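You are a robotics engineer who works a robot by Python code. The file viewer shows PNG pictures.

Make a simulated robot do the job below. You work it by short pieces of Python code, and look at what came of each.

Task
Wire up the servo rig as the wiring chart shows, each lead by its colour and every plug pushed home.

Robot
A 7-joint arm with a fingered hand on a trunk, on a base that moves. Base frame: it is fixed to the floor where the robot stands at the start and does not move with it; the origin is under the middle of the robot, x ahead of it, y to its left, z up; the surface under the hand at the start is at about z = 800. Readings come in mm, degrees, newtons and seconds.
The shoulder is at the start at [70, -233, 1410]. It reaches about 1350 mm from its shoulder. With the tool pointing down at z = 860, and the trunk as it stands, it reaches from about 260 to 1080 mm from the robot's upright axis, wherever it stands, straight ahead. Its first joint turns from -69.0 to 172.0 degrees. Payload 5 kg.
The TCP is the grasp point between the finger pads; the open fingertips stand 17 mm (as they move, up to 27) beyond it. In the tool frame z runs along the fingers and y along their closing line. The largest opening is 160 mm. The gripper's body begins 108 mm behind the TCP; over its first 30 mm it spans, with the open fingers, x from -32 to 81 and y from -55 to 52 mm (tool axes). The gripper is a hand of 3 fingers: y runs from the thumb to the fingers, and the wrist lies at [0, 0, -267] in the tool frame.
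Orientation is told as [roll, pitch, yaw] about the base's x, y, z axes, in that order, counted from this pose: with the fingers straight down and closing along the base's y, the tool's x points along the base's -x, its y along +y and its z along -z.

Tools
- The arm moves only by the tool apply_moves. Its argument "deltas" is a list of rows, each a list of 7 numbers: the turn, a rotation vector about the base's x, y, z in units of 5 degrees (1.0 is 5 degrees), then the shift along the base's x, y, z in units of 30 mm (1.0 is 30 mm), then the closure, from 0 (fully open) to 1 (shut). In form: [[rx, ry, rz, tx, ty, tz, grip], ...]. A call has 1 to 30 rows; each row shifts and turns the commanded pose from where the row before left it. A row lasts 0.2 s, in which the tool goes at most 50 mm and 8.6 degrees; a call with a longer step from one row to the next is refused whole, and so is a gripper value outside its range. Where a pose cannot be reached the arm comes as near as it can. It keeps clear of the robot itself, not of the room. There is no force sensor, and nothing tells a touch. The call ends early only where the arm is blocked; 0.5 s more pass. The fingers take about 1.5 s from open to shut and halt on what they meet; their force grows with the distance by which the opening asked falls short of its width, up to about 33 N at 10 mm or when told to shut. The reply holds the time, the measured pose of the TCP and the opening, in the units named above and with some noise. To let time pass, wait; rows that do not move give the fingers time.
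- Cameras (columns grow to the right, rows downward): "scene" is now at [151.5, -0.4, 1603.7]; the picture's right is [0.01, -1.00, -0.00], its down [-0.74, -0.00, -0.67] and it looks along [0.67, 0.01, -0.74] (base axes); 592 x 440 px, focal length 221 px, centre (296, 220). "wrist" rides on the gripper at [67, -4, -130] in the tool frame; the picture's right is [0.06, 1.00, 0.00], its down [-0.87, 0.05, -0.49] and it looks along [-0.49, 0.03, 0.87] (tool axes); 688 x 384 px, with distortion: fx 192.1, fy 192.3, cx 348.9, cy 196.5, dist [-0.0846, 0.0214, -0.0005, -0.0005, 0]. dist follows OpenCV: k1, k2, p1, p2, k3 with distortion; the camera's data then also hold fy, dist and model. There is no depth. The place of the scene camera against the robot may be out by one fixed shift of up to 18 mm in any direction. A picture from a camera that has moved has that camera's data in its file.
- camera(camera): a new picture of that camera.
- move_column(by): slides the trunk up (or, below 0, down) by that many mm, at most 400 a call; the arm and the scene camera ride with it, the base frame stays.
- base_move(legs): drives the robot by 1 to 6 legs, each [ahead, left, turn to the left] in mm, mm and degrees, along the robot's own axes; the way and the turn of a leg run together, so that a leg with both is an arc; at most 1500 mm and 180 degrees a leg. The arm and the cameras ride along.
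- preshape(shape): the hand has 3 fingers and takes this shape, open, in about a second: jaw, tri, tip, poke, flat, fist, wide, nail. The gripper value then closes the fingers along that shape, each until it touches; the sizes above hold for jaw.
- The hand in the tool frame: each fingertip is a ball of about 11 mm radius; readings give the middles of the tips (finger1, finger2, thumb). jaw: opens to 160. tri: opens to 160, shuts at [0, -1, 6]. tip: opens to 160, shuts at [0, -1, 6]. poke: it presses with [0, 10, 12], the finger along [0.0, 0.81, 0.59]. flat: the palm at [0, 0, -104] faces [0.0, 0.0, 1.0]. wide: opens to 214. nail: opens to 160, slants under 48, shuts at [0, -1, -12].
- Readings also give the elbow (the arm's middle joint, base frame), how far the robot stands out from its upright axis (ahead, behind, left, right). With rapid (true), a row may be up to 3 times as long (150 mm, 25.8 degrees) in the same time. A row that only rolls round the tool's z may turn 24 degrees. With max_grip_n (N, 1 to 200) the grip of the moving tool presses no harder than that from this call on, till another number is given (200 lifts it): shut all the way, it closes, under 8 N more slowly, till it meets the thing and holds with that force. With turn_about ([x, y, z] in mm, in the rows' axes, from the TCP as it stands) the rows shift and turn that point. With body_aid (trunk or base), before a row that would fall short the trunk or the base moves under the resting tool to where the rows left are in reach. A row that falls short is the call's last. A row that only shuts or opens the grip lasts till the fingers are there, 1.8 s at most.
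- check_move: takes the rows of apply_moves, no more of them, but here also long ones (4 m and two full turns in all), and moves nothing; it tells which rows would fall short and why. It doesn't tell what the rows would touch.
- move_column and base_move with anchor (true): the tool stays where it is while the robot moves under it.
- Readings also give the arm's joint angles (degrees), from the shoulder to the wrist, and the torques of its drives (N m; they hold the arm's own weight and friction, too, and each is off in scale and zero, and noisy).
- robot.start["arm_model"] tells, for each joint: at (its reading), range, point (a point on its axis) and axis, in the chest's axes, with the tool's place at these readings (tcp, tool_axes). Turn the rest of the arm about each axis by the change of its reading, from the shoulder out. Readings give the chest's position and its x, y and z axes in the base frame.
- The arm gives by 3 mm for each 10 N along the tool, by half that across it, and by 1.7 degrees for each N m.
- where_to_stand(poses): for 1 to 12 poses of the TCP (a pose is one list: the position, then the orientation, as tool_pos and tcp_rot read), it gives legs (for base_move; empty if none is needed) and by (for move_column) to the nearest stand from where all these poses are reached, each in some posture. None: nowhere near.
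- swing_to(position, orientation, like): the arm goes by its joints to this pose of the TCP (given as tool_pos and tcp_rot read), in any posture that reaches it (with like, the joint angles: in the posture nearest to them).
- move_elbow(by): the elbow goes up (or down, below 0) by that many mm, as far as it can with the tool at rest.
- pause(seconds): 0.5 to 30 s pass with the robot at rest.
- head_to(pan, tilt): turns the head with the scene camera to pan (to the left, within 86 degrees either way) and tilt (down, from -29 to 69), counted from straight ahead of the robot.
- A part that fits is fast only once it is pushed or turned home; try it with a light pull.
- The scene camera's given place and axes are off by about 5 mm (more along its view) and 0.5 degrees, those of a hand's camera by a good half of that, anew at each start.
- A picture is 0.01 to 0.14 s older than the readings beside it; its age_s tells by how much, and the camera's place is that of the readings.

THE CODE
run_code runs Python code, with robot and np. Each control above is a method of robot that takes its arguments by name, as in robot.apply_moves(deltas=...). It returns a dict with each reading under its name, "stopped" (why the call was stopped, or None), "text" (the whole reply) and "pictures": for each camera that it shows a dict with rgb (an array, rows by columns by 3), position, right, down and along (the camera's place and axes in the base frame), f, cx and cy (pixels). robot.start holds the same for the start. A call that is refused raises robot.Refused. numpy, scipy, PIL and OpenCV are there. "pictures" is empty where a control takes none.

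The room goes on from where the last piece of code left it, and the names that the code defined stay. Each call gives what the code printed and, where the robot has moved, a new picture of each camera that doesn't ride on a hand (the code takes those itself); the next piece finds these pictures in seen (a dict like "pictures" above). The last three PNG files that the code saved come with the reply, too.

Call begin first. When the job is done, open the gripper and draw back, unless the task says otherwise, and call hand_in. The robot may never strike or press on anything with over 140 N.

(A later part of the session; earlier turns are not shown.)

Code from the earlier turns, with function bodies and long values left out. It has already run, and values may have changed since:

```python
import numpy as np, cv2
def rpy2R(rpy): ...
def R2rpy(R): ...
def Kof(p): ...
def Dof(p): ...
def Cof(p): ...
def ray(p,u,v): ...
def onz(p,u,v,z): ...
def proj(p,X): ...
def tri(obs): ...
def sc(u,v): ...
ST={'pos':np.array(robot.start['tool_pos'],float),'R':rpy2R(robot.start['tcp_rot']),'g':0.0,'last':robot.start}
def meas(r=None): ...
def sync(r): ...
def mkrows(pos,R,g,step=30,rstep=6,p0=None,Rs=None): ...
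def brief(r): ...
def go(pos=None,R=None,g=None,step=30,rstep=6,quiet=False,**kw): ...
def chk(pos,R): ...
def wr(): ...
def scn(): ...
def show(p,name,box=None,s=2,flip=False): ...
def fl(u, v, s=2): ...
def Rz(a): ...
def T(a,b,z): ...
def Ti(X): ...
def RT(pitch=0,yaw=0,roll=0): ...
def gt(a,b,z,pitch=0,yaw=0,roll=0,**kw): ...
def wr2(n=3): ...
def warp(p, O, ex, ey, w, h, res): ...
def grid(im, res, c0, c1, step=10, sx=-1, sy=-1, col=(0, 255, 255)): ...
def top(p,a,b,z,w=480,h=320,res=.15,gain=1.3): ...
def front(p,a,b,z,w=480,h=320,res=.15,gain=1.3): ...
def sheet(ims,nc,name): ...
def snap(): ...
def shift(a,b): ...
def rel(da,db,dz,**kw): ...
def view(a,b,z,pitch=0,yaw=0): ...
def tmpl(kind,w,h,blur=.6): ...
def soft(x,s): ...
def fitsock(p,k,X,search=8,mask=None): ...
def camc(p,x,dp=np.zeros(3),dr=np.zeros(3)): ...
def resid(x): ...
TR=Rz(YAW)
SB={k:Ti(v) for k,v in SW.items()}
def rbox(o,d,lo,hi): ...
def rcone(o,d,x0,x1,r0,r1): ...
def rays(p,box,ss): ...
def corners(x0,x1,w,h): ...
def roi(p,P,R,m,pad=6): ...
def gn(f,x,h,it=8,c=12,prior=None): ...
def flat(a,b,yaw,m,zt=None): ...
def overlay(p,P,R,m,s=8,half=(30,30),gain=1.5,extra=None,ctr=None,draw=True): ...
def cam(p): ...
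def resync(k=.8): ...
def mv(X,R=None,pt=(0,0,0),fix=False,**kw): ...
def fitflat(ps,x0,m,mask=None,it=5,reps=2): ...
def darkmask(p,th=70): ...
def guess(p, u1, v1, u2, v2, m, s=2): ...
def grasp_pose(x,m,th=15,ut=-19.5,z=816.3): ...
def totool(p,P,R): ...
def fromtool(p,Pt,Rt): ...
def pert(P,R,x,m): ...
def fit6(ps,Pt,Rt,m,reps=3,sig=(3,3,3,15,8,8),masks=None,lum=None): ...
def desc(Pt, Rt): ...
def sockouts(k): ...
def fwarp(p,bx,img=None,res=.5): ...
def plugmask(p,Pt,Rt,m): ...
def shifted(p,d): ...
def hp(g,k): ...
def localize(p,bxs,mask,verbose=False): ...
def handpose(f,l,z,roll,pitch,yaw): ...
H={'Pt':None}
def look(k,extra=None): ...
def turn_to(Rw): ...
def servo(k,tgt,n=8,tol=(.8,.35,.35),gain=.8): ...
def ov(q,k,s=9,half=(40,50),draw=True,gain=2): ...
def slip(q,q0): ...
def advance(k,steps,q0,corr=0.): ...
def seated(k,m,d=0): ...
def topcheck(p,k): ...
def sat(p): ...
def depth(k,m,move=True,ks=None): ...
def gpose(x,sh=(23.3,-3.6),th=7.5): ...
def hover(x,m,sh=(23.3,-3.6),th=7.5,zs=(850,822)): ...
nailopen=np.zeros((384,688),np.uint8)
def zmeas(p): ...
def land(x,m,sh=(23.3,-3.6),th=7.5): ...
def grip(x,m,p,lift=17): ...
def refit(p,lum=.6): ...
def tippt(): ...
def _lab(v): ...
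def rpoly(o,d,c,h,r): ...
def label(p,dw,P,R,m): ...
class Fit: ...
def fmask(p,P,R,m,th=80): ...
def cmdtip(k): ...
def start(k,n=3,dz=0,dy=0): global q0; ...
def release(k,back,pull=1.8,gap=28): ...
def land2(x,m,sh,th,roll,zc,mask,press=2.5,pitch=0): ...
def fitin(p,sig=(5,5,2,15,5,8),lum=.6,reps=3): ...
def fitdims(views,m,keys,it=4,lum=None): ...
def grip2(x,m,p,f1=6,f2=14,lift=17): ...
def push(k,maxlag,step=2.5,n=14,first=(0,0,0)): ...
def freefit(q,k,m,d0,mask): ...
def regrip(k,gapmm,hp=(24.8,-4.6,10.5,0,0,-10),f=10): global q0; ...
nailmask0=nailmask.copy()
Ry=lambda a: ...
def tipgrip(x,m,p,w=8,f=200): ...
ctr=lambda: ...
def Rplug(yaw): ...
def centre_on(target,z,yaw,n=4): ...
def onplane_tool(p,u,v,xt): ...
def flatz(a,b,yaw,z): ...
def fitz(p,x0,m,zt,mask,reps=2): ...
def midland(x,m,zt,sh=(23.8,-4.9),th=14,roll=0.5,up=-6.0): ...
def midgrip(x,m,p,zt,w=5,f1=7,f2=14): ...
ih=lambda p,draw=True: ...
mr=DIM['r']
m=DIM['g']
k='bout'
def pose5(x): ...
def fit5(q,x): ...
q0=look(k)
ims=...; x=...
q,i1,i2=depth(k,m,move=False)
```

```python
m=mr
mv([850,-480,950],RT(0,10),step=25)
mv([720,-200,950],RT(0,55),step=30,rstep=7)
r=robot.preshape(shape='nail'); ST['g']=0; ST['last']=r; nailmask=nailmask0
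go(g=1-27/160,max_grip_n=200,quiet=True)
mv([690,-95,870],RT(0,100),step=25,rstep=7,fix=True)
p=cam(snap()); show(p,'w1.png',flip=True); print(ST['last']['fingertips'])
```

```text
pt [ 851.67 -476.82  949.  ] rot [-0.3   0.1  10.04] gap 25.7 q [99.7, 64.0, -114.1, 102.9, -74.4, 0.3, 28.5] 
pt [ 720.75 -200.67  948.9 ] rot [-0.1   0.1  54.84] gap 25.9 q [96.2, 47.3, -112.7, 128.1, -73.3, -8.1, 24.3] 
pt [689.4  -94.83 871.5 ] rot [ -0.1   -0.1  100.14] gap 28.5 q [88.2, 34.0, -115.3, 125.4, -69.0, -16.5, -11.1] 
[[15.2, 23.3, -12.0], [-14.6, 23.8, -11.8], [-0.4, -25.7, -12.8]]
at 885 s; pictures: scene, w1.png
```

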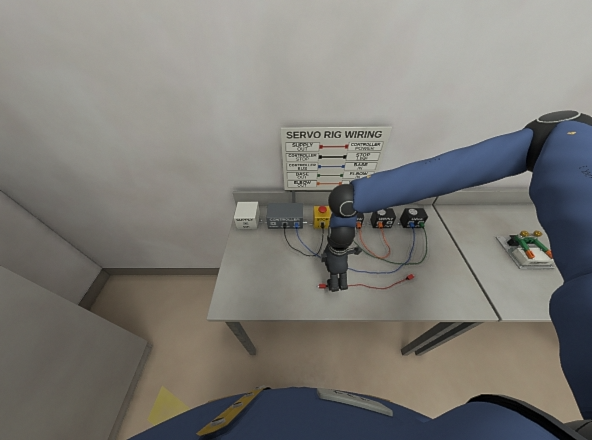

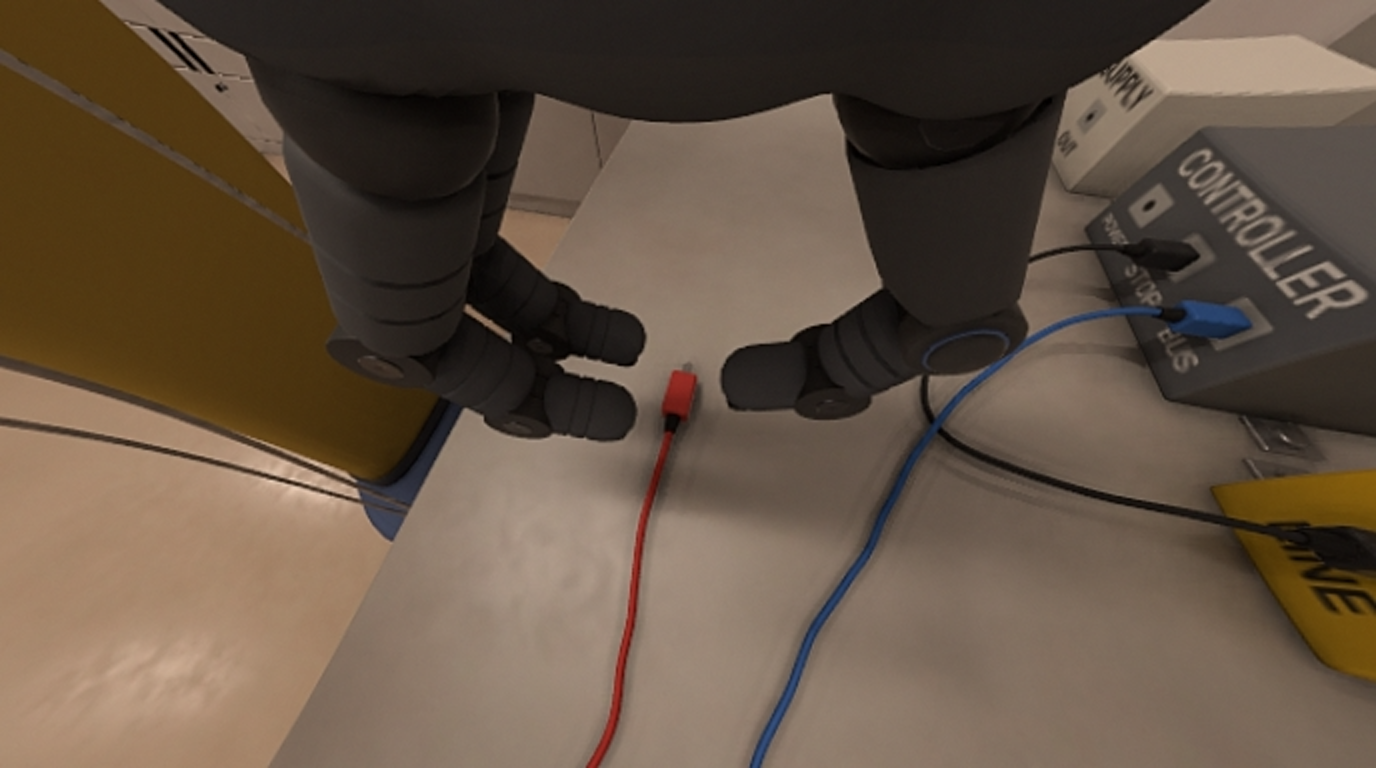

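```python
for nm,(u,v),xt in [('f distal',(519,426),27),('f mid',(381,367),29),('th distal',(829,405),13),('th mid',(966,349),16)]:
    print(nm,onplane_tool(p,u,v,xt))
x,e=fitflat([p],guess(p,680,393,669,433,m),m,nailopen,reps=3); print(x,e)
x,p=land2(x,m,(23.2,-3.4),7,0,799.3,nailopen)
i0=overlay(p,*flat(*x,m),m,7,(45,45),2)
pa,pb=grip2(x,m,p)
fitin(pb,sig=(4,4,1.5,10,5,8))
sheet([i0,ih(pa,False),ih(pb),ih(pb,False)],2,'w2.png')
```

```text
f distal [ 27.    46.13 -22.79]
f mid [ 29.    64.56 -58.94]
th distal [ 13.   -48.43 -20.31]
th mid [ 16.   -66.78 -58.89]
[682.89 -53.27  89.67] 2.121174617777799
pt [681.77 -76.78 821.7 ] rot [-0.2  -0.1  96.74] gap 28.5 q [83.5, 31.5, -116.0, 122.1, -67.3, -20.4, -8.5] 
pt [682.3  -76.66 804.4 ] rot [-0.2  -0.1  96.74] gap 28.5 q [82.0, 31.4, -116.5, 120.7, -66.4, -21.6, -9.8] 
 err [ 0.85 -1.11] 803.8021911040923 [21.97 -4.36  3.72  0.22  0.19 -7.58]
 err [-0.03 -0.37] 803.0797041441772 [22.82 -3.47  4.42  0.16  0.05 -7.32]
 down 799.3015674272062 [23.41 -2.42  7.43  0.17  0.18 -7.32] [[15.2, 23.3, -12.0], [-14.6, 23.8, -11.8], [-0.4, -25.7, -12.8]]
 shut 799.2435414559163 6.5 [[15.4, 8.6, -12.3], [-14.4, 13.2, -11.3], [0.3, -18.5, -12.3]]
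 lifted 4.7 [[14.9, 8.7, -11.0], [-14.8, 15.1, -11.0], [0.4, -16.7, -12.6]]
 guess [23.41 -2.42  7.36  0.17  0.18 -7.32]
 in hand [23.71 -3.07  7.7  -6.13  1.79 -3.29] 2.6741382388235593
at 895 s; pictures: scene, w2.png
```

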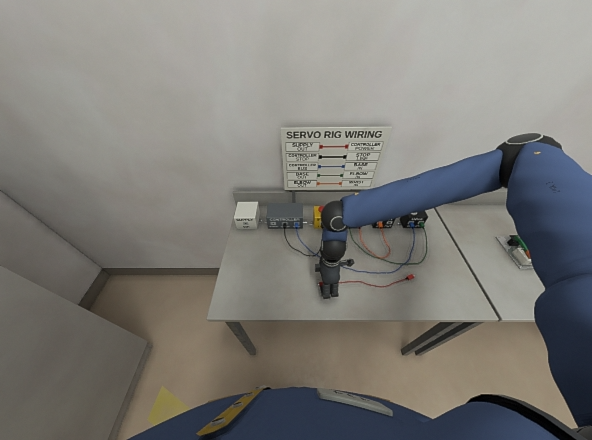

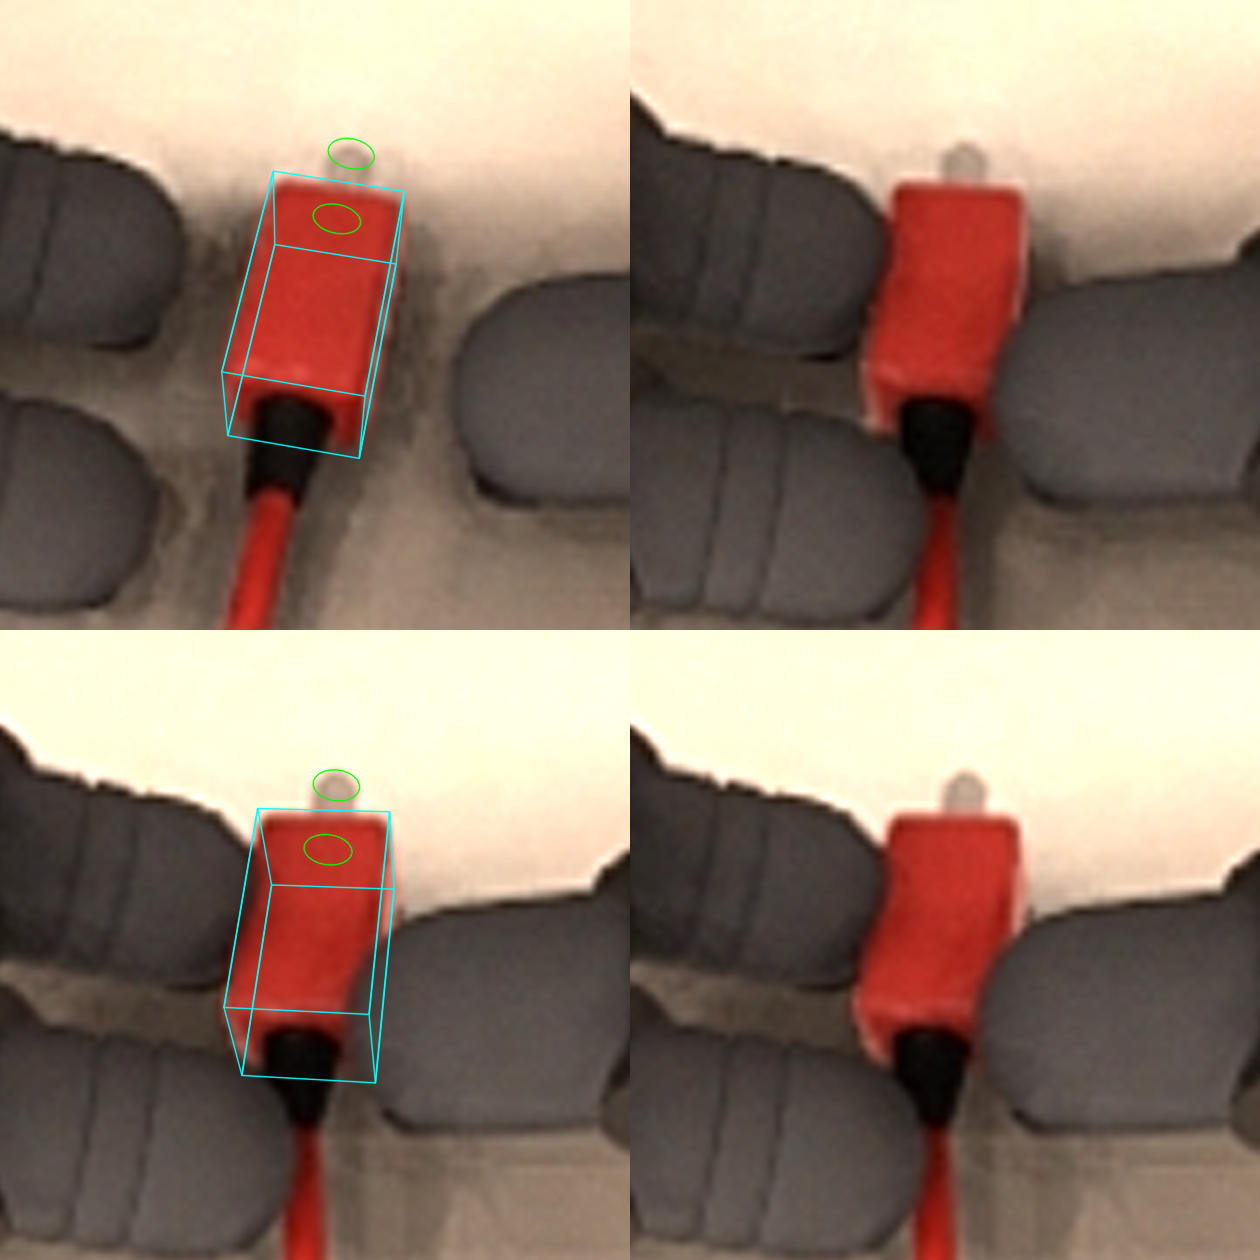

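```python
R_=Rplug(85); 
print(chk(T(700,410,840)-R_@ctr(),R_))
mv([690,-50,835],None,ctr(),step=8)
mv([695,150,835],Rplug(90),ctr(),step=16)
mv([695,290,838],Rplug(90),ctr(),step=16)
p=cam(snap()); fitin(p,sig=(4,4,1,8,5,8)); show(p,'w1.png',flip=True)
```

```text
every row is in reach
fingertips at the last pose, as now bent (base frame): [[619.0, 489.0, 843.0], [609.0, 518.0, 845.0], [643.0, 507.0, 843.0]]
None
pt [690.32 -50.91 834.9 ] rot [-0.1   0.   96.74] gap 4.7 q [83.4, 30.1, -114.9, 121.1, -68.3, -19.5, -7.8] 
pt [694.81 149.65 835.02] rot [ 5.8  -2.1  92.94] gap 4.7 q [81.6, 10.9, -108.7, 107.4, -70.6, -8.5, 2.5] 
pt [695.62 291.12 838.92] rot [ 5.7  -2.1  92.94] gap 5.1 q [82.7, -3.6, -109.3, 95.2, -69.3, -3.7, 5.5] 
 in hand [23.99 -3.47  7.42 -6.39  1.68 -4.34] 2.477149644202649
at 901 s; pictures: scene, w1.png
```

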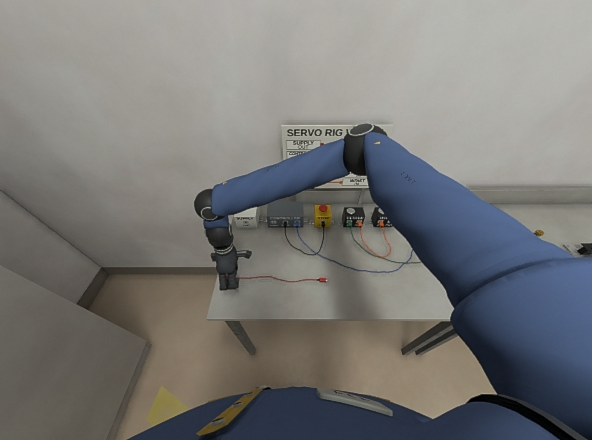

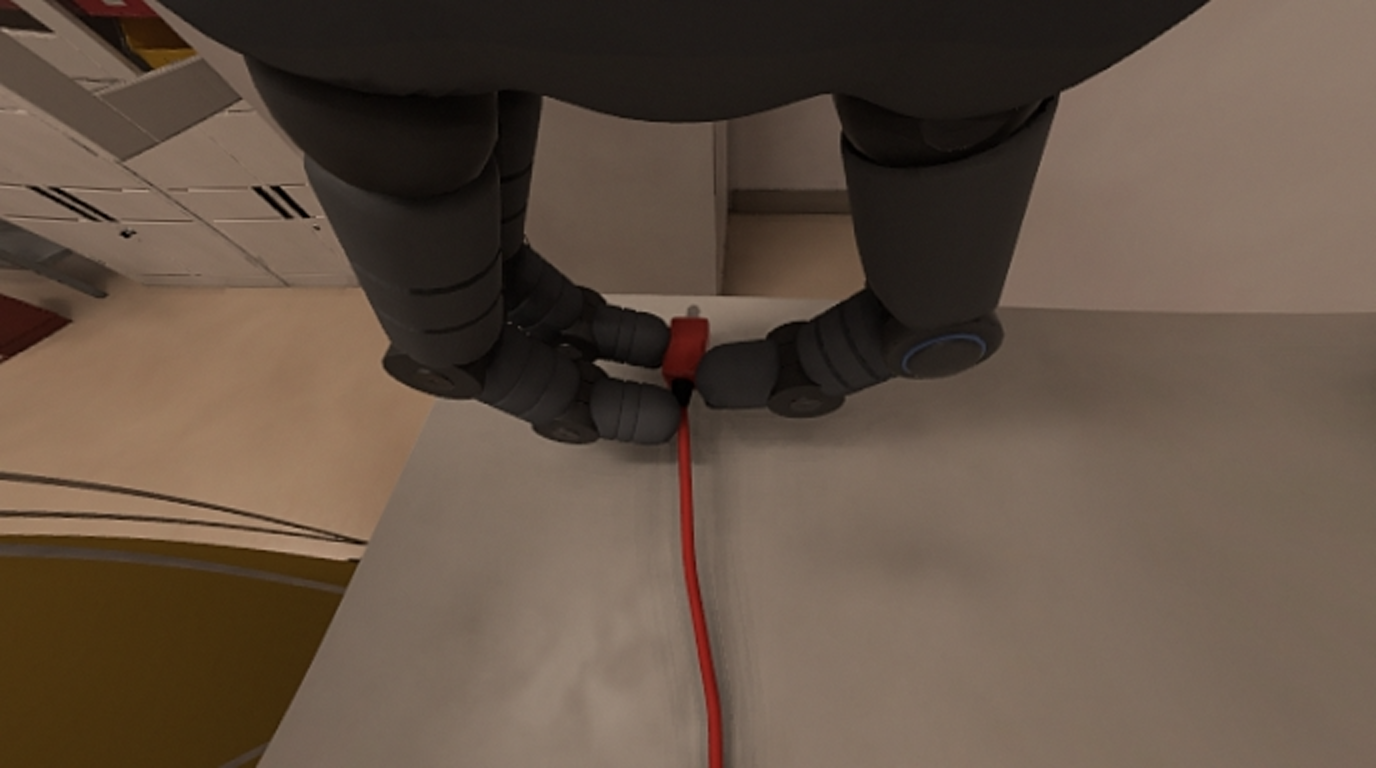

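```python
k='sup'
mv([740,425,842],Rplug(80),ctr(),step=16)
mv([830,345,850],Rplug(45),ctr(),step=14,rstep=5)
mv([900,282,850],Rplug(5),ctr(),step=12,rstep=5)
p=cam(snap()); fitin(p,sig=(4,4,.8,6,4,8))
mv(SB[k]+[-17,0,0],TR@H['Rt'].T,tippt(),step=10,rstep=4,fix=True)
q=look(k); fitin(q,sig=(3,3,.6,3,2,5)); print(q['tip'],q['ang'],ST['last']['fingertips']); 
show(q,'w1.png',flip=True)
sheet([ov(q,k),ov(q,k,draw=False)],2,'w2.png')
```

```text
pt [741.2  425.57 843.26] rot [ 5.8  -2.4  83.74] gap 4.9 q [81.0, -16.0, -107.3, 74.1, -70.2, 0.9, 7.2] 
pt [828.62 345.24 850.98] rot [ 6.3  -2.1  49.24] gap 4.9 q [79.7, -6.1, -102.3, 76.5, -71.4, -3.5, 33.4] 
pt [899.19 280.12 850.34] rot [ 6.2  -2.4   9.04] gap 4.9 q [77.1, -0.1, -97.1, 76.0, -73.3, -10.9, 65.8] 
 in hand [24.24 -3.52  7.3  -8.13  0.92 -4.52] 2.5448233160472546
pt [961.65 276.34 839.37] rot [ 8.   -1.5   4.54] gap 4.9 q [76.2, -0.2, -96.0, 69.9, -71.5, -9.2, 64.1] 
 in hand [24.7  -3.8   6.96 -8.61  0.14 -5.02] 3.0335912620185113
[-15.93   0.78  -0.66] [0.02 0.02 0.13] [[14.9, 8.7, -11.0], [-14.3, 13.6, -10.6], [0.4, -16.7, -12.6]]
at 911 s; pictures: scene, w1.png, w2.png
```

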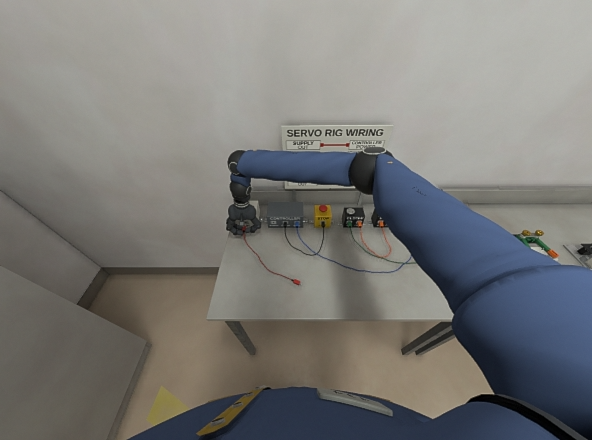

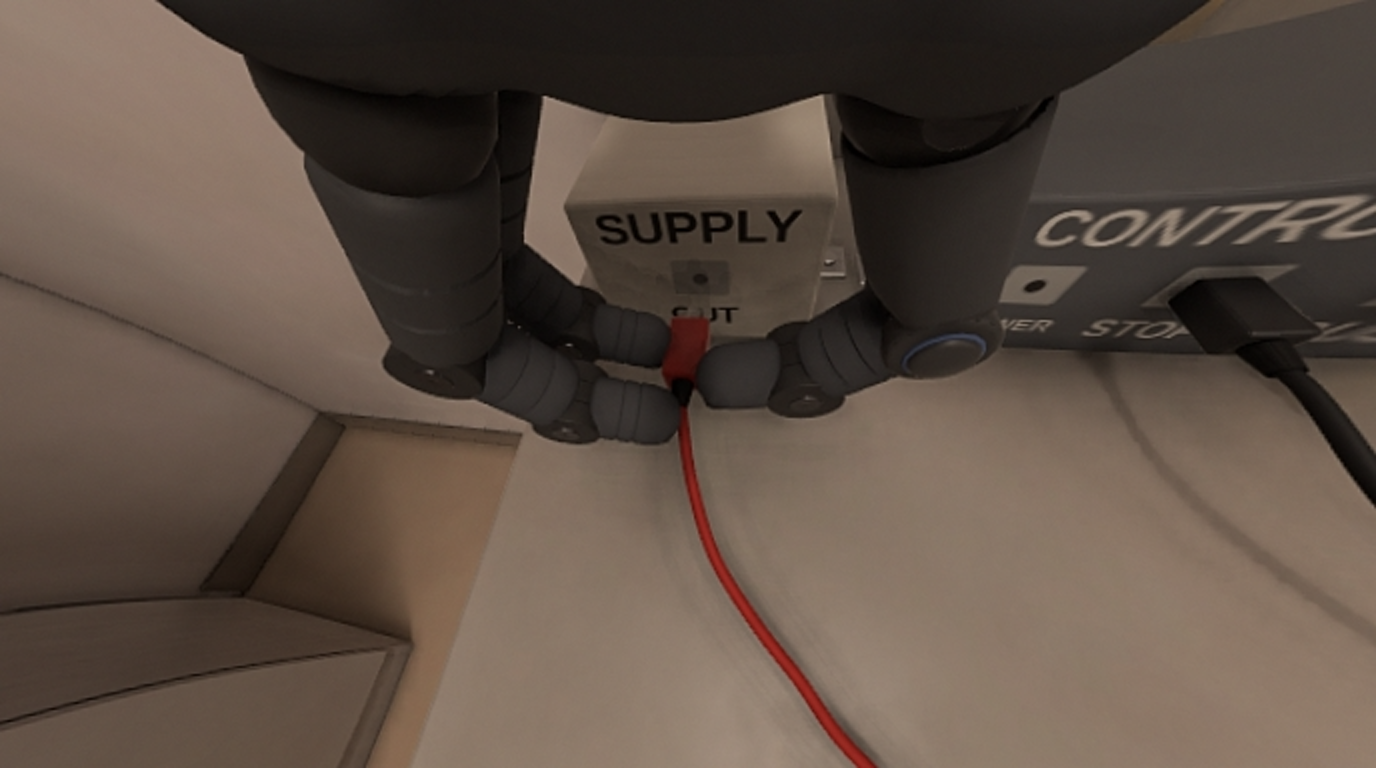

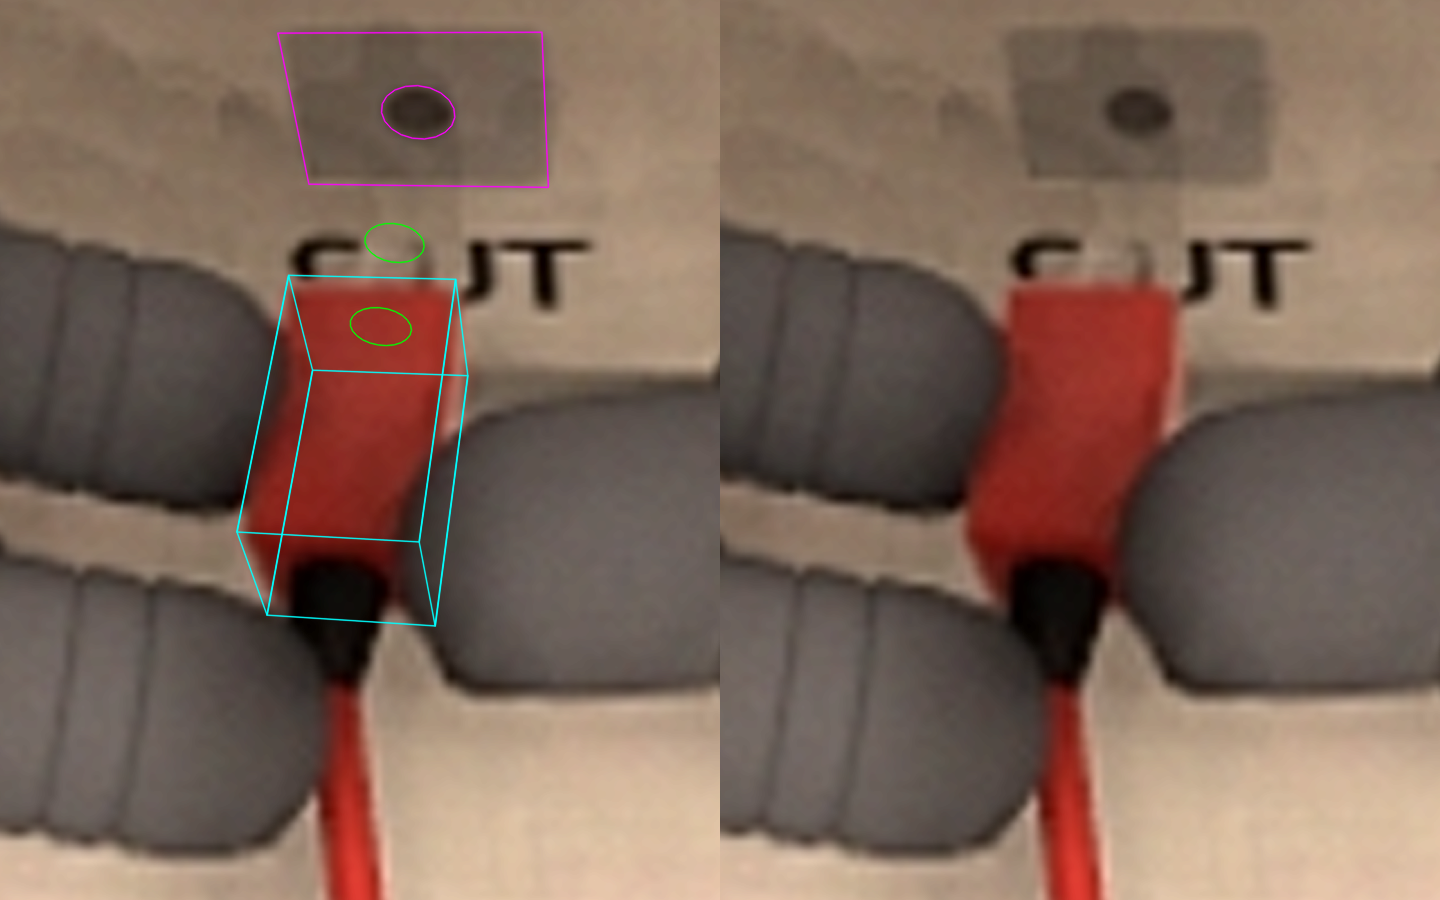

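```python
H['Pt'],H['Rt']=handpose(24.1,-3.5,7.6,-8,0.5,-4.6)
q2=look(k)
H['Pt'],H['Rt'],e=fit6([q,q2,p],H['Pt'],H['Rt'],m,sig=(3,3,.3,4,2,5),lum=.6); print(desc(H['Pt'],H['Rt']),e)
turn_to(TR@H['Rt'].T)
q=start(k,3)
```

```text
[24.33 -3.54  7.3  -8.    0.65 -4.54] 2.8578341846257915
servo 3 tip [-2.58 -0.03  0.05] ang [-0.12  0.04  0.08] gap 4.9
off [-0.38 -0.51  0.69]
cmd [-0.96 -0.54  0.74] tip [-0.23  0.01  0.66] ang [-0.21  0.22  0.1 ] slip [0.07 0.12] gap 4.8 
cmd [ 1.04 -0.54  0.74] tip [2.85 2.41 1.11] ang [-0.15  0.13  0.06] slip [0.02 0.11] gap 4.3 
cmd [ 3.04 -0.54  0.74] tip [2.07 0.33 0.05] ang [-0.08  0.14  0.15] slip [-0.02  0.26] gap 3.5
at 916 s; pictures: scene, w2.png
```

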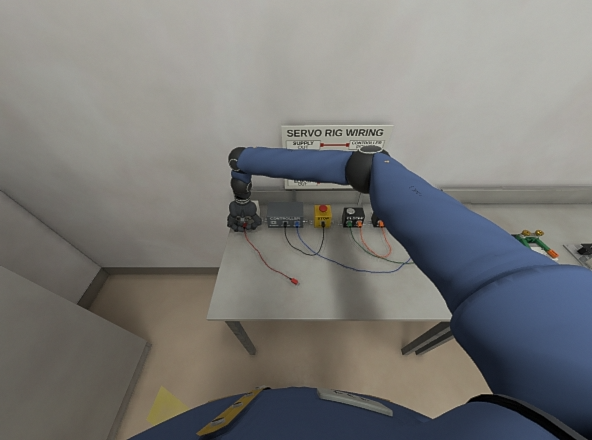

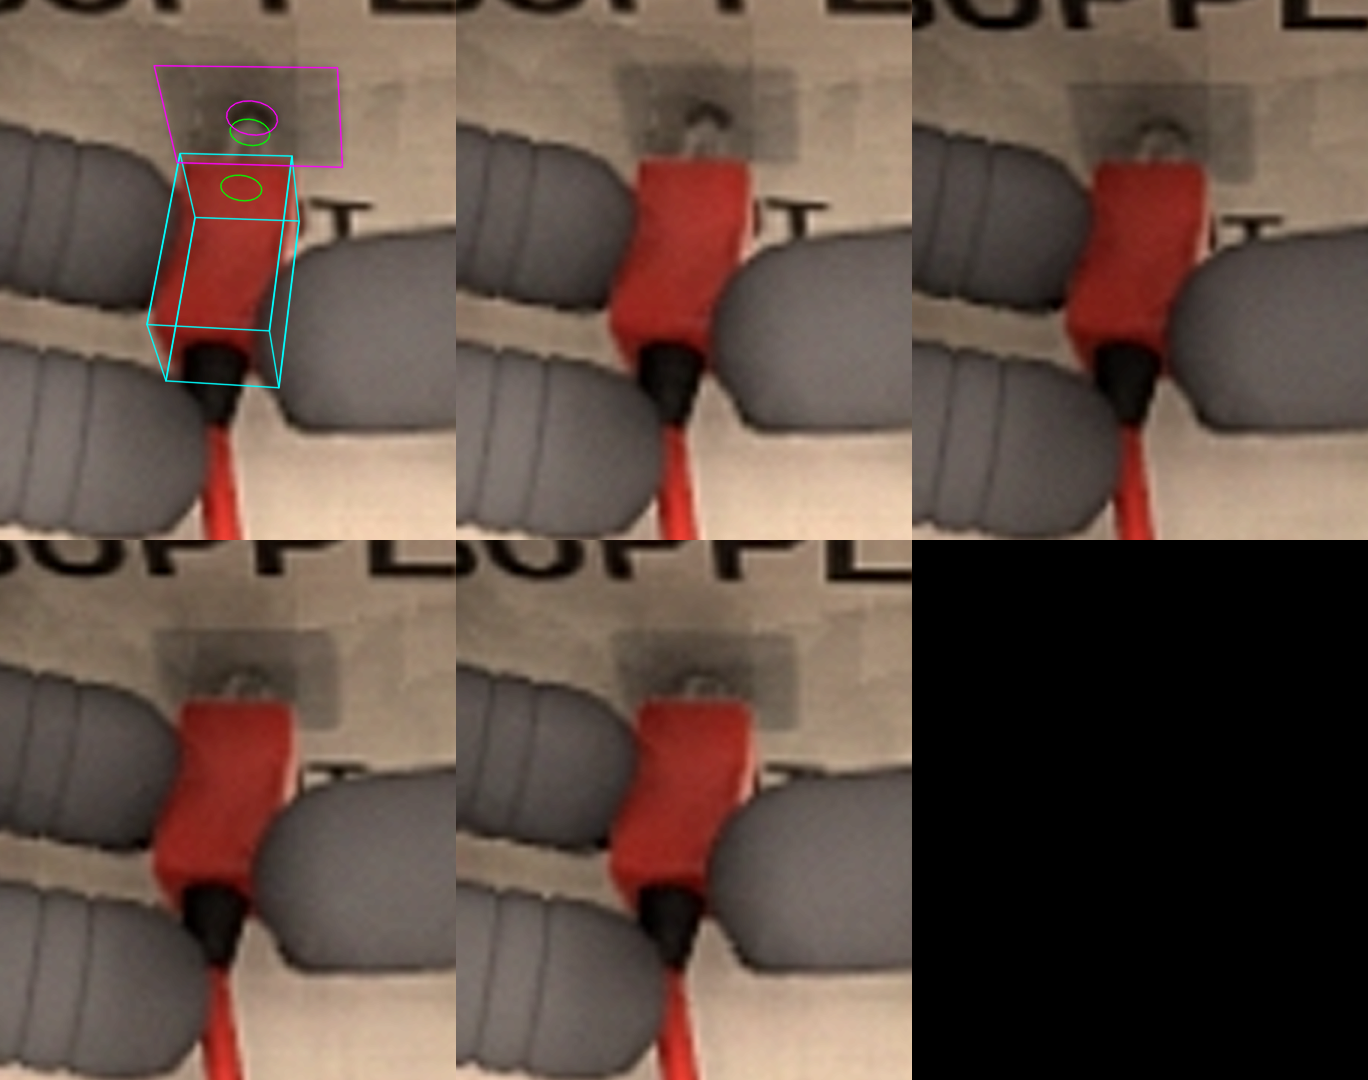

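```python
def push2(k,maxlag,step=1.5,n=8,maxslip=2.0,first=(0,0,0)):
    ims=[]
    for i in range(n):
        q,im=advance(k,[np.array([step,0,0])+(np.array(first) if i==0 else 0)],q0); ims+=im
        lag=(cmdtip(k)-ST['off']-q['tip'])[0]; tp,tR=meas(); print('   lag %.1f'%lag,'meas',Ti(tp+tR@tippt())-SB[k])
        if lag>maxlag or abs(slip(q,q0)[1])>maxslip: break
    print('lag',lag,ST['last']['joint torques'],ST['last']['fingertips']); sheet(ims[-6:],3,'w2.png'); return q,lag
q,lag=push2(k,4.5,n=7)
```

```text
cmd [ 4.54 -0.54  0.74] tip [ 3.23  0.78 -0.19] ang [-0.05  0.13  0.13] slip [-0.05  0.36] gap 3.4 
   lag 1.7 meas [ 1.86  0.96 -0.23]
cmd [ 6.04 -0.54  0.74] tip [4.01 0.33 0.56] ang [-0.15  0.12  0.01] slip [0.02 0.42] gap 3.7 
   lag 2.4 meas [ 3.23  1.25 -0.03]
cmd [ 7.54 -0.54  0.74] tip [4.86 0.25 0.94] ang [-0.08  0.03  0.07] slip [-0.08  0.53] gap 3.7 
   lag 3.1 meas [ 5.28  0.81 -0.03]
cmd [ 9.04 -0.54  0.74] tip [8.07 0.31 0.36] ang [-0.13  0.06  0.22] slip [-0.04  0.51] gap 3.7 
   lag 1.3 meas [7.58 0.67 0.69]
cmd [10.54 -0.54  0.74] tip [8.93 0.01 0.38] ang [-0.1   0.07  0.14] slip [0.07 0.58] gap 3.7 
   lag 2.0 meas [8.64 0.35 0.29]
cmd [12.04 -0.54  0.74] tip [9.08 0.26 0.46] ang [-0.12  0.06  0.15] slip [0.1  0.62] gap 3.7 
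   lag 3.3 meas [8.78 0.59 0.29]
cmd [13.54 -0.54  0.74] tip [9.31 0.44 0.62] ang [-0.11  0.09  0.16] slip [0.14 0.93] gap 3.6 
   lag 4.6 meas [9.12 0.67 0.32]
lag 4.60516304583814 [90.31, 2.46, 14.07, -7.21, 3.8, -4.55, -0.58] [[14.9, 8.7, -11.0], [-14.3, 13.6, -10.6], [0.4, -16.7, -12.6]]
at 919 s; pictures: scene, w2.png
```

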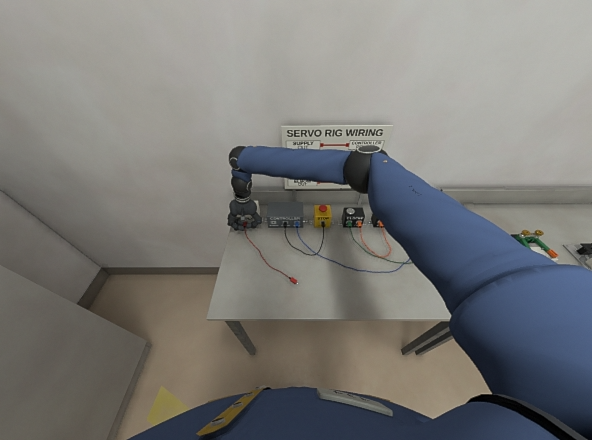

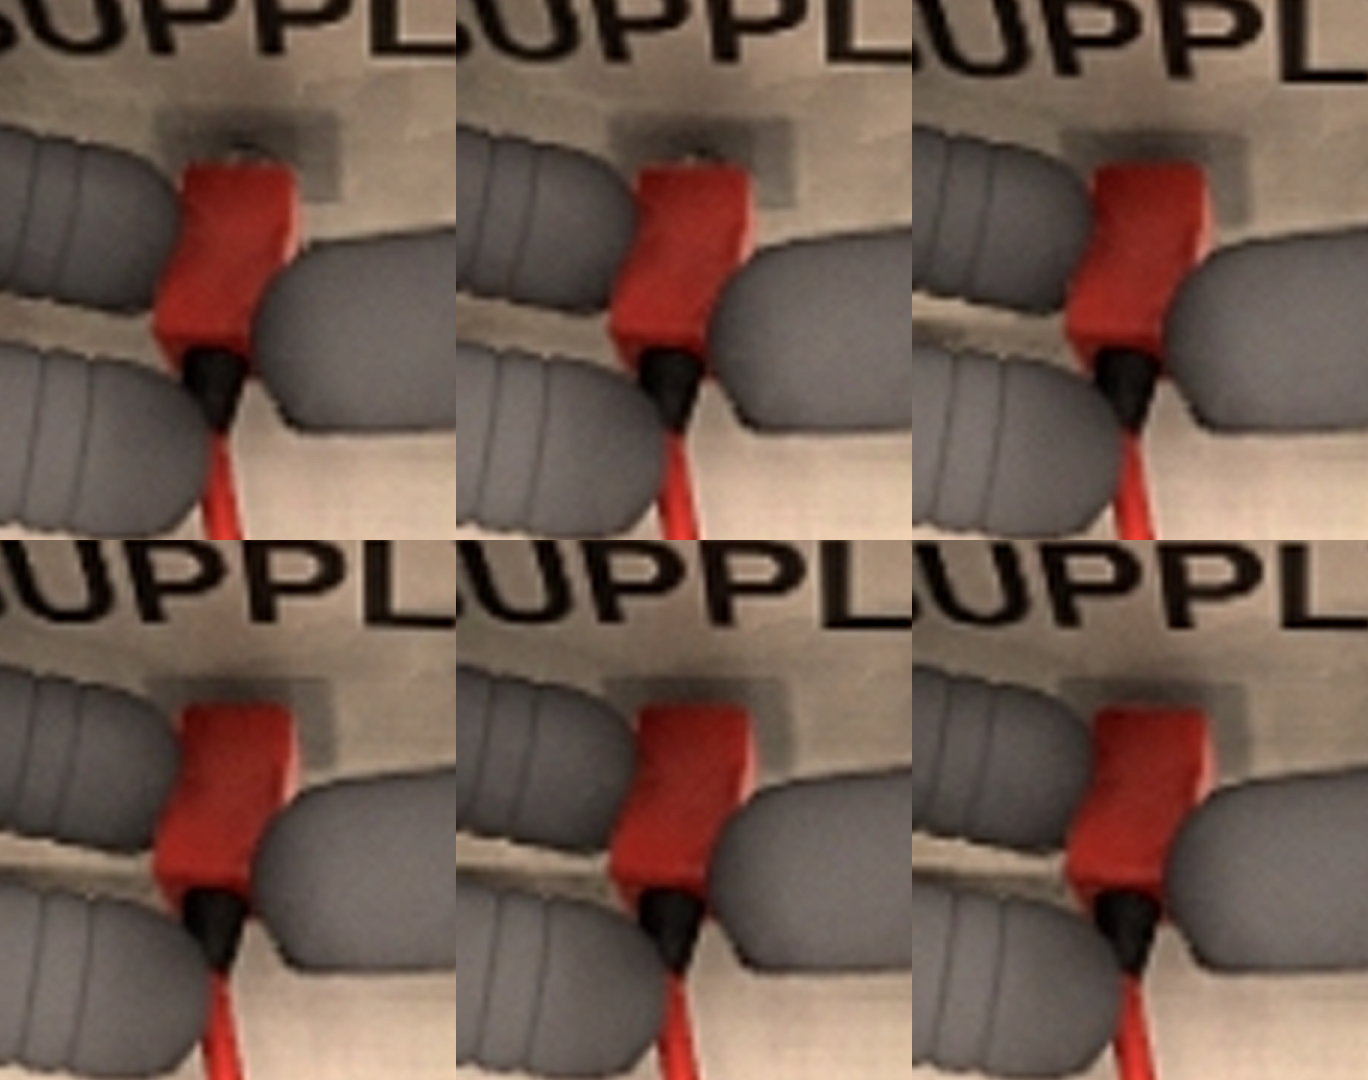

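```python
q,_=advance(k,[1.5],q0); lag=(cmdtip(k)-ST['off']-q['tip'])[0]; print(lag)
ims=release(k,lag,2.0,gap=27)
q,i1,i2=depth(k,m)
sheet(ims,3,'w1.png'); sheet([i1,i2],2,'w2.png'); show(q,'w3.png',flip=True)
```

```text
cmd [15.04 -0.54  0.74] tip [9.72 0.62 0.28] ang [ 0.03 -0.01  0.15] slip [0.29 0.96] gap 3.9 
5.695263259538137
cmd [ 9.34 -0.54  0.74] tip [9.49 0.19 0.73] ang [0.08 0.01 0.07] slip [0.15 0.79] gap 3.8 
cmd [ 7.34 -0.54  0.74] tip [8.82 0.08 0.99] ang [-0.11  0.12  0.09] slip [0.27 0.41] gap 3.5 
cmd [ 9.34 -0.54  0.74] tip [8.96 0.12 0.59] ang [-0.14  0.15  0.16] slip [0.27 0.69] gap 3.5 
pt [974.94 272.81 904.9 ] rot [ 0.1   0.2  -0.06] gap 26.4 q [86.9, -7.8, -106.7, 60.0, -74.4, 5.2, 69.5] 
sup shoulder [-0.98  0.22  0.17] 2.6078685997112867
at 927 s; pictures: scene, w1.png, w2.png, w3.png
```

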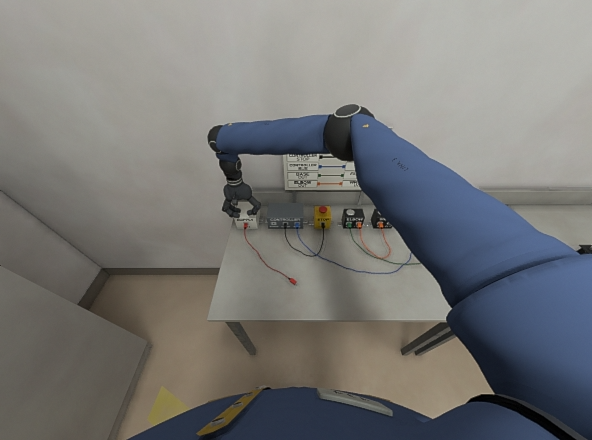

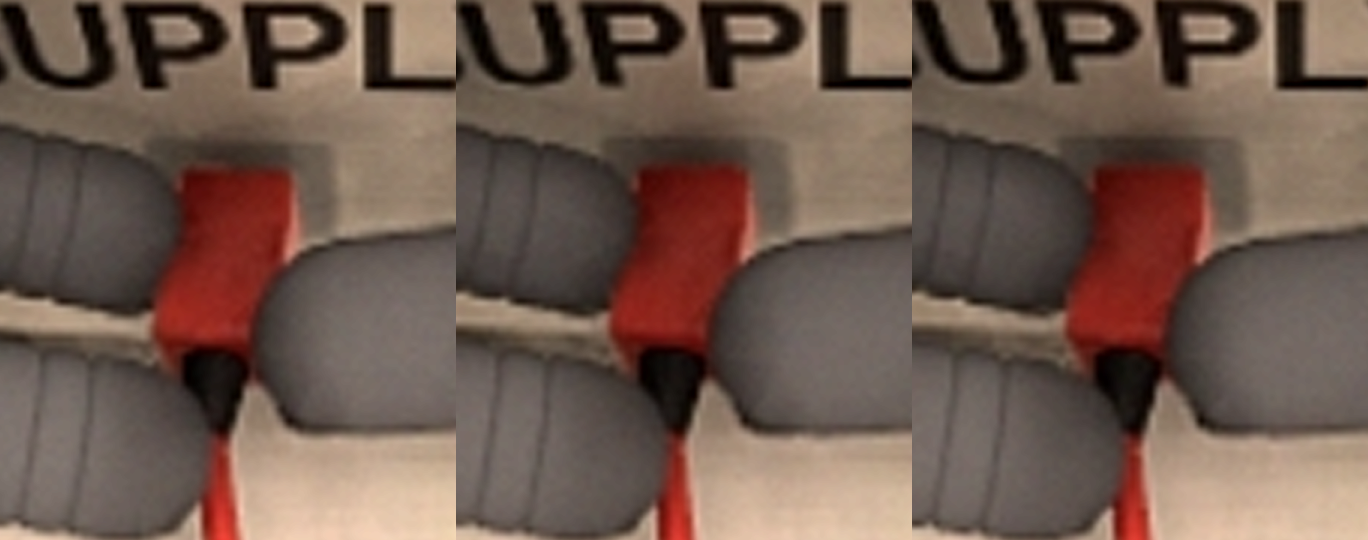

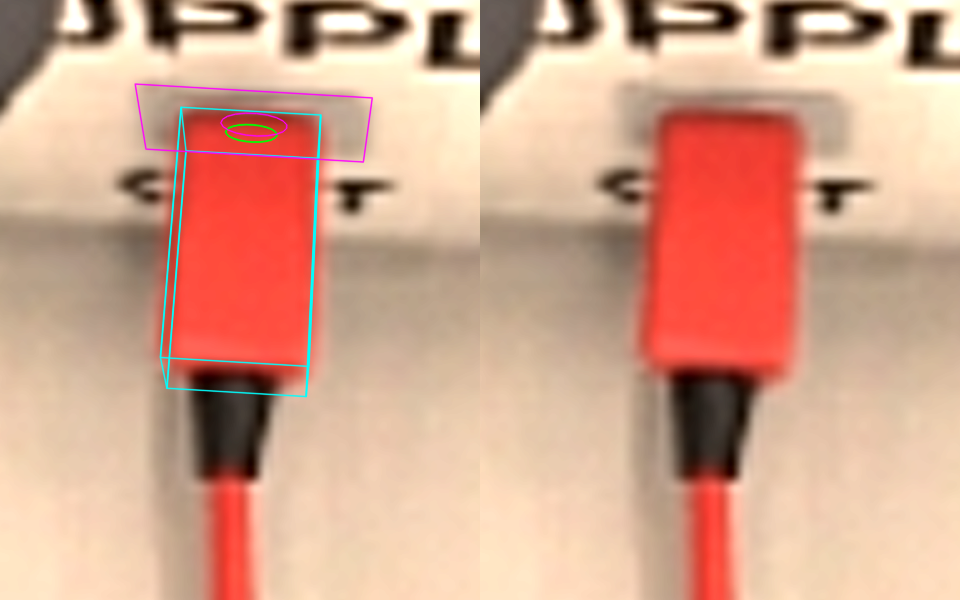

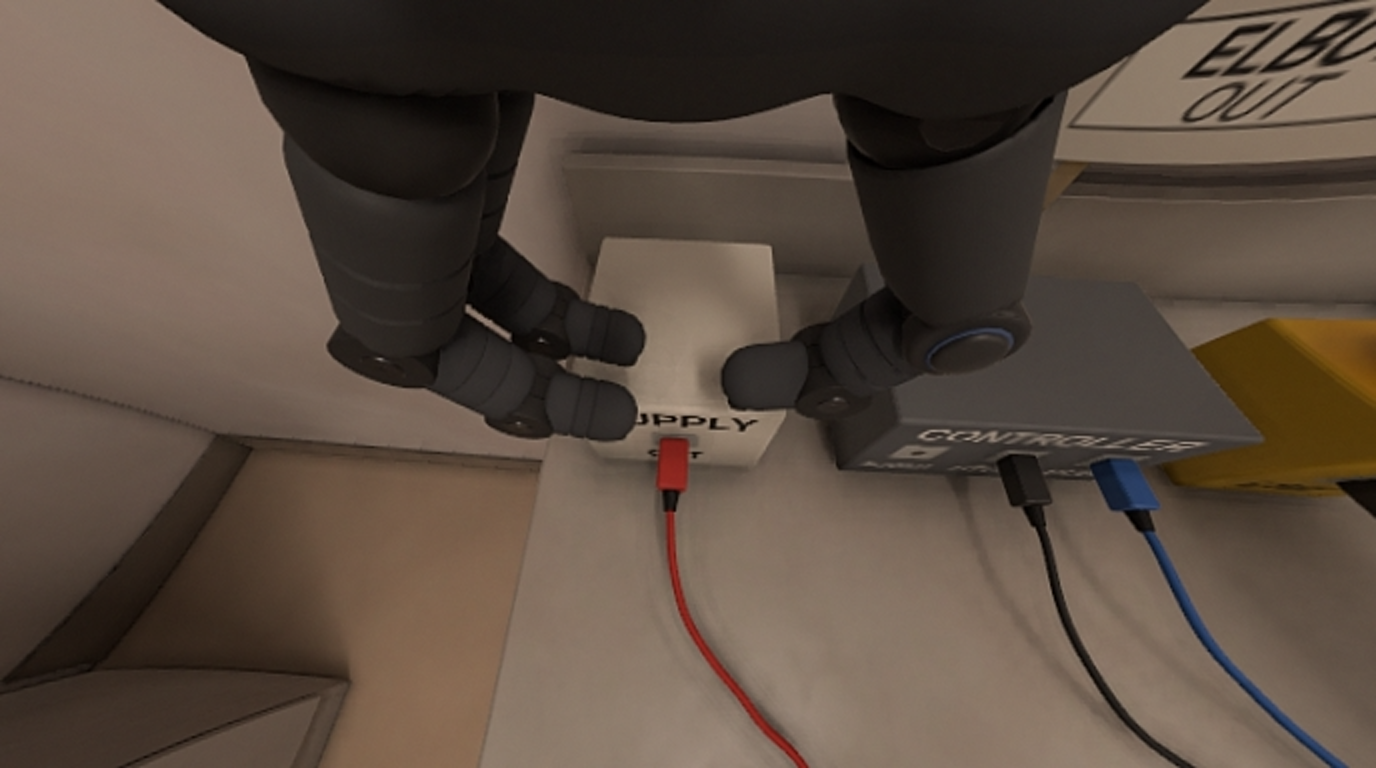

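```python
hp_=(26.0,-4.6,10.8,0,0,-10)
H['Pt'],H['Rt']=handpose(*hp_); Ln=m['Ln']
mv(SB[k]+[Ln-8,0,60],TR@H['Rt'].T,tippt(),step=10,rstep=4)
mv(SB[k]+[Ln-3,0,18],TR@H['Rt'].T,tippt(),step=8,rstep=4)
regrip(k,0.9,hp_,f=18)
def fit5(q,x,mask=None):
    x=np.array(x,float); mm=dict(m,Ln=.01)
    for rep in range(3):
        F=Fit(q,*pose5(x),mm,nailmask if mask is None else mask,lum=.6); x,e=gn(lambda x:F.res(*pose5(x),mm),x,[.25,1,.8,.25,.25],it=6,prior=(np.array([x[0],0,0,0,0]),[4,3,5,1,.4]))
    return x,e
x,e=fit5(q0,[-.9,0,0,0,0]); print(x,e)
ims=[]
for i in range(5):
    q,im=advance(k,[[1.5,0,0]],q0); ims+=im
    lag=(cmdtip(k)-ST['off']-q['tip']); x,e=fit5(q,x); print('  lag',lag,'plug',x,e)
    if lag[0]>6 or abs(slip(q,q0)[1])>2: break
sheet(ims,3,'w2.png')
```

```text
pt [979.52 275.78 898.94] rot [ 0.    0.1  10.24] gap 26.4 q [89.3, -7.3, -111.0, 66.8, -70.5, 7.1, 65.7] 
pt [984.47 275.53 856.28] rot [ 0.    0.2  10.14] gap 26.4 q [86.3, -8.4, -112.4, 63.1, -68.8, 6.2, 63.7] 
pt [986.63 276.54 840.53] rot [ 0.1   0.1  10.24] gap 26.4 q [85.1, -8.7, -113.0, 61.7, -68.0, 5.8, 62.8] 
servo 3 tip [ 8.29 -0.14 -0.42] ang [-0.07  0.15  0.2 ] gap 26.4
5.0 [[14.8, 9.3, -11.1], [-15.1, 13.6, -12.0], [-0.1, -17.3, -13.2]] [8.1  0.17 0.48] [-0.26 -0.78  1.6 ]
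[-0.81  0.37  1.18 -0.38  0.  ] 1.5191741684110014
cmd [ 9.52 -0.92  1.17] tip [8.5  0.53 0.04] ang [-0.1   0.03  0.19] slip [-0.53  0.31] gap 4.4 
  lag [ 1.29 -0.67 -0.46] plug [-0.94  0.25  0.3  -0.17  0.02] 1.442719859275211
cmd [11.02 -0.92  1.17] tip [ 8.57  0.64 -0.02] ang [-0.08  0.02  0.22] slip [-0.44  0.4 ] gap 4.1 
  lag [ 2.71 -0.78 -0.41] plug [-0.91  0.37  0.45 -0.11  0.02] 1.56895209125334
cmd [12.52 -0.92  1.17] tip [8.77 0.71 0.33] ang [0.03 0.13 0.24] slip [-0.5   0.43] gap 4.2 
  lag [ 4.02 -0.85 -0.75] plug [-0.69  0.32  0.15 -0.11 -0.01] 1.5959903258612895
cmd [14.02 -0.92  1.17] tip [9.   0.77 0.46] ang [0.04 0.12 0.26] slip [-0.5   0.49] gap 4.2 
  lag [ 5.29 -0.91 -0.88] plug [-0.63  0.67  0.02 -0.1  -0.02] 1.6016690246505219
cmd [15.52 -0.92  1.17] tip [9.15 0.83 0.38] ang [0.04 0.11 0.28] slip [-0.57  0.59] gap 4.2 
  lag [ 6.64 -0.97 -0.81] plug [-0.61  0.57 -0.04 -0.09 -0.01] 1.581650242216026
at 937 s; pictures: scene, w3.png, w2.png
```

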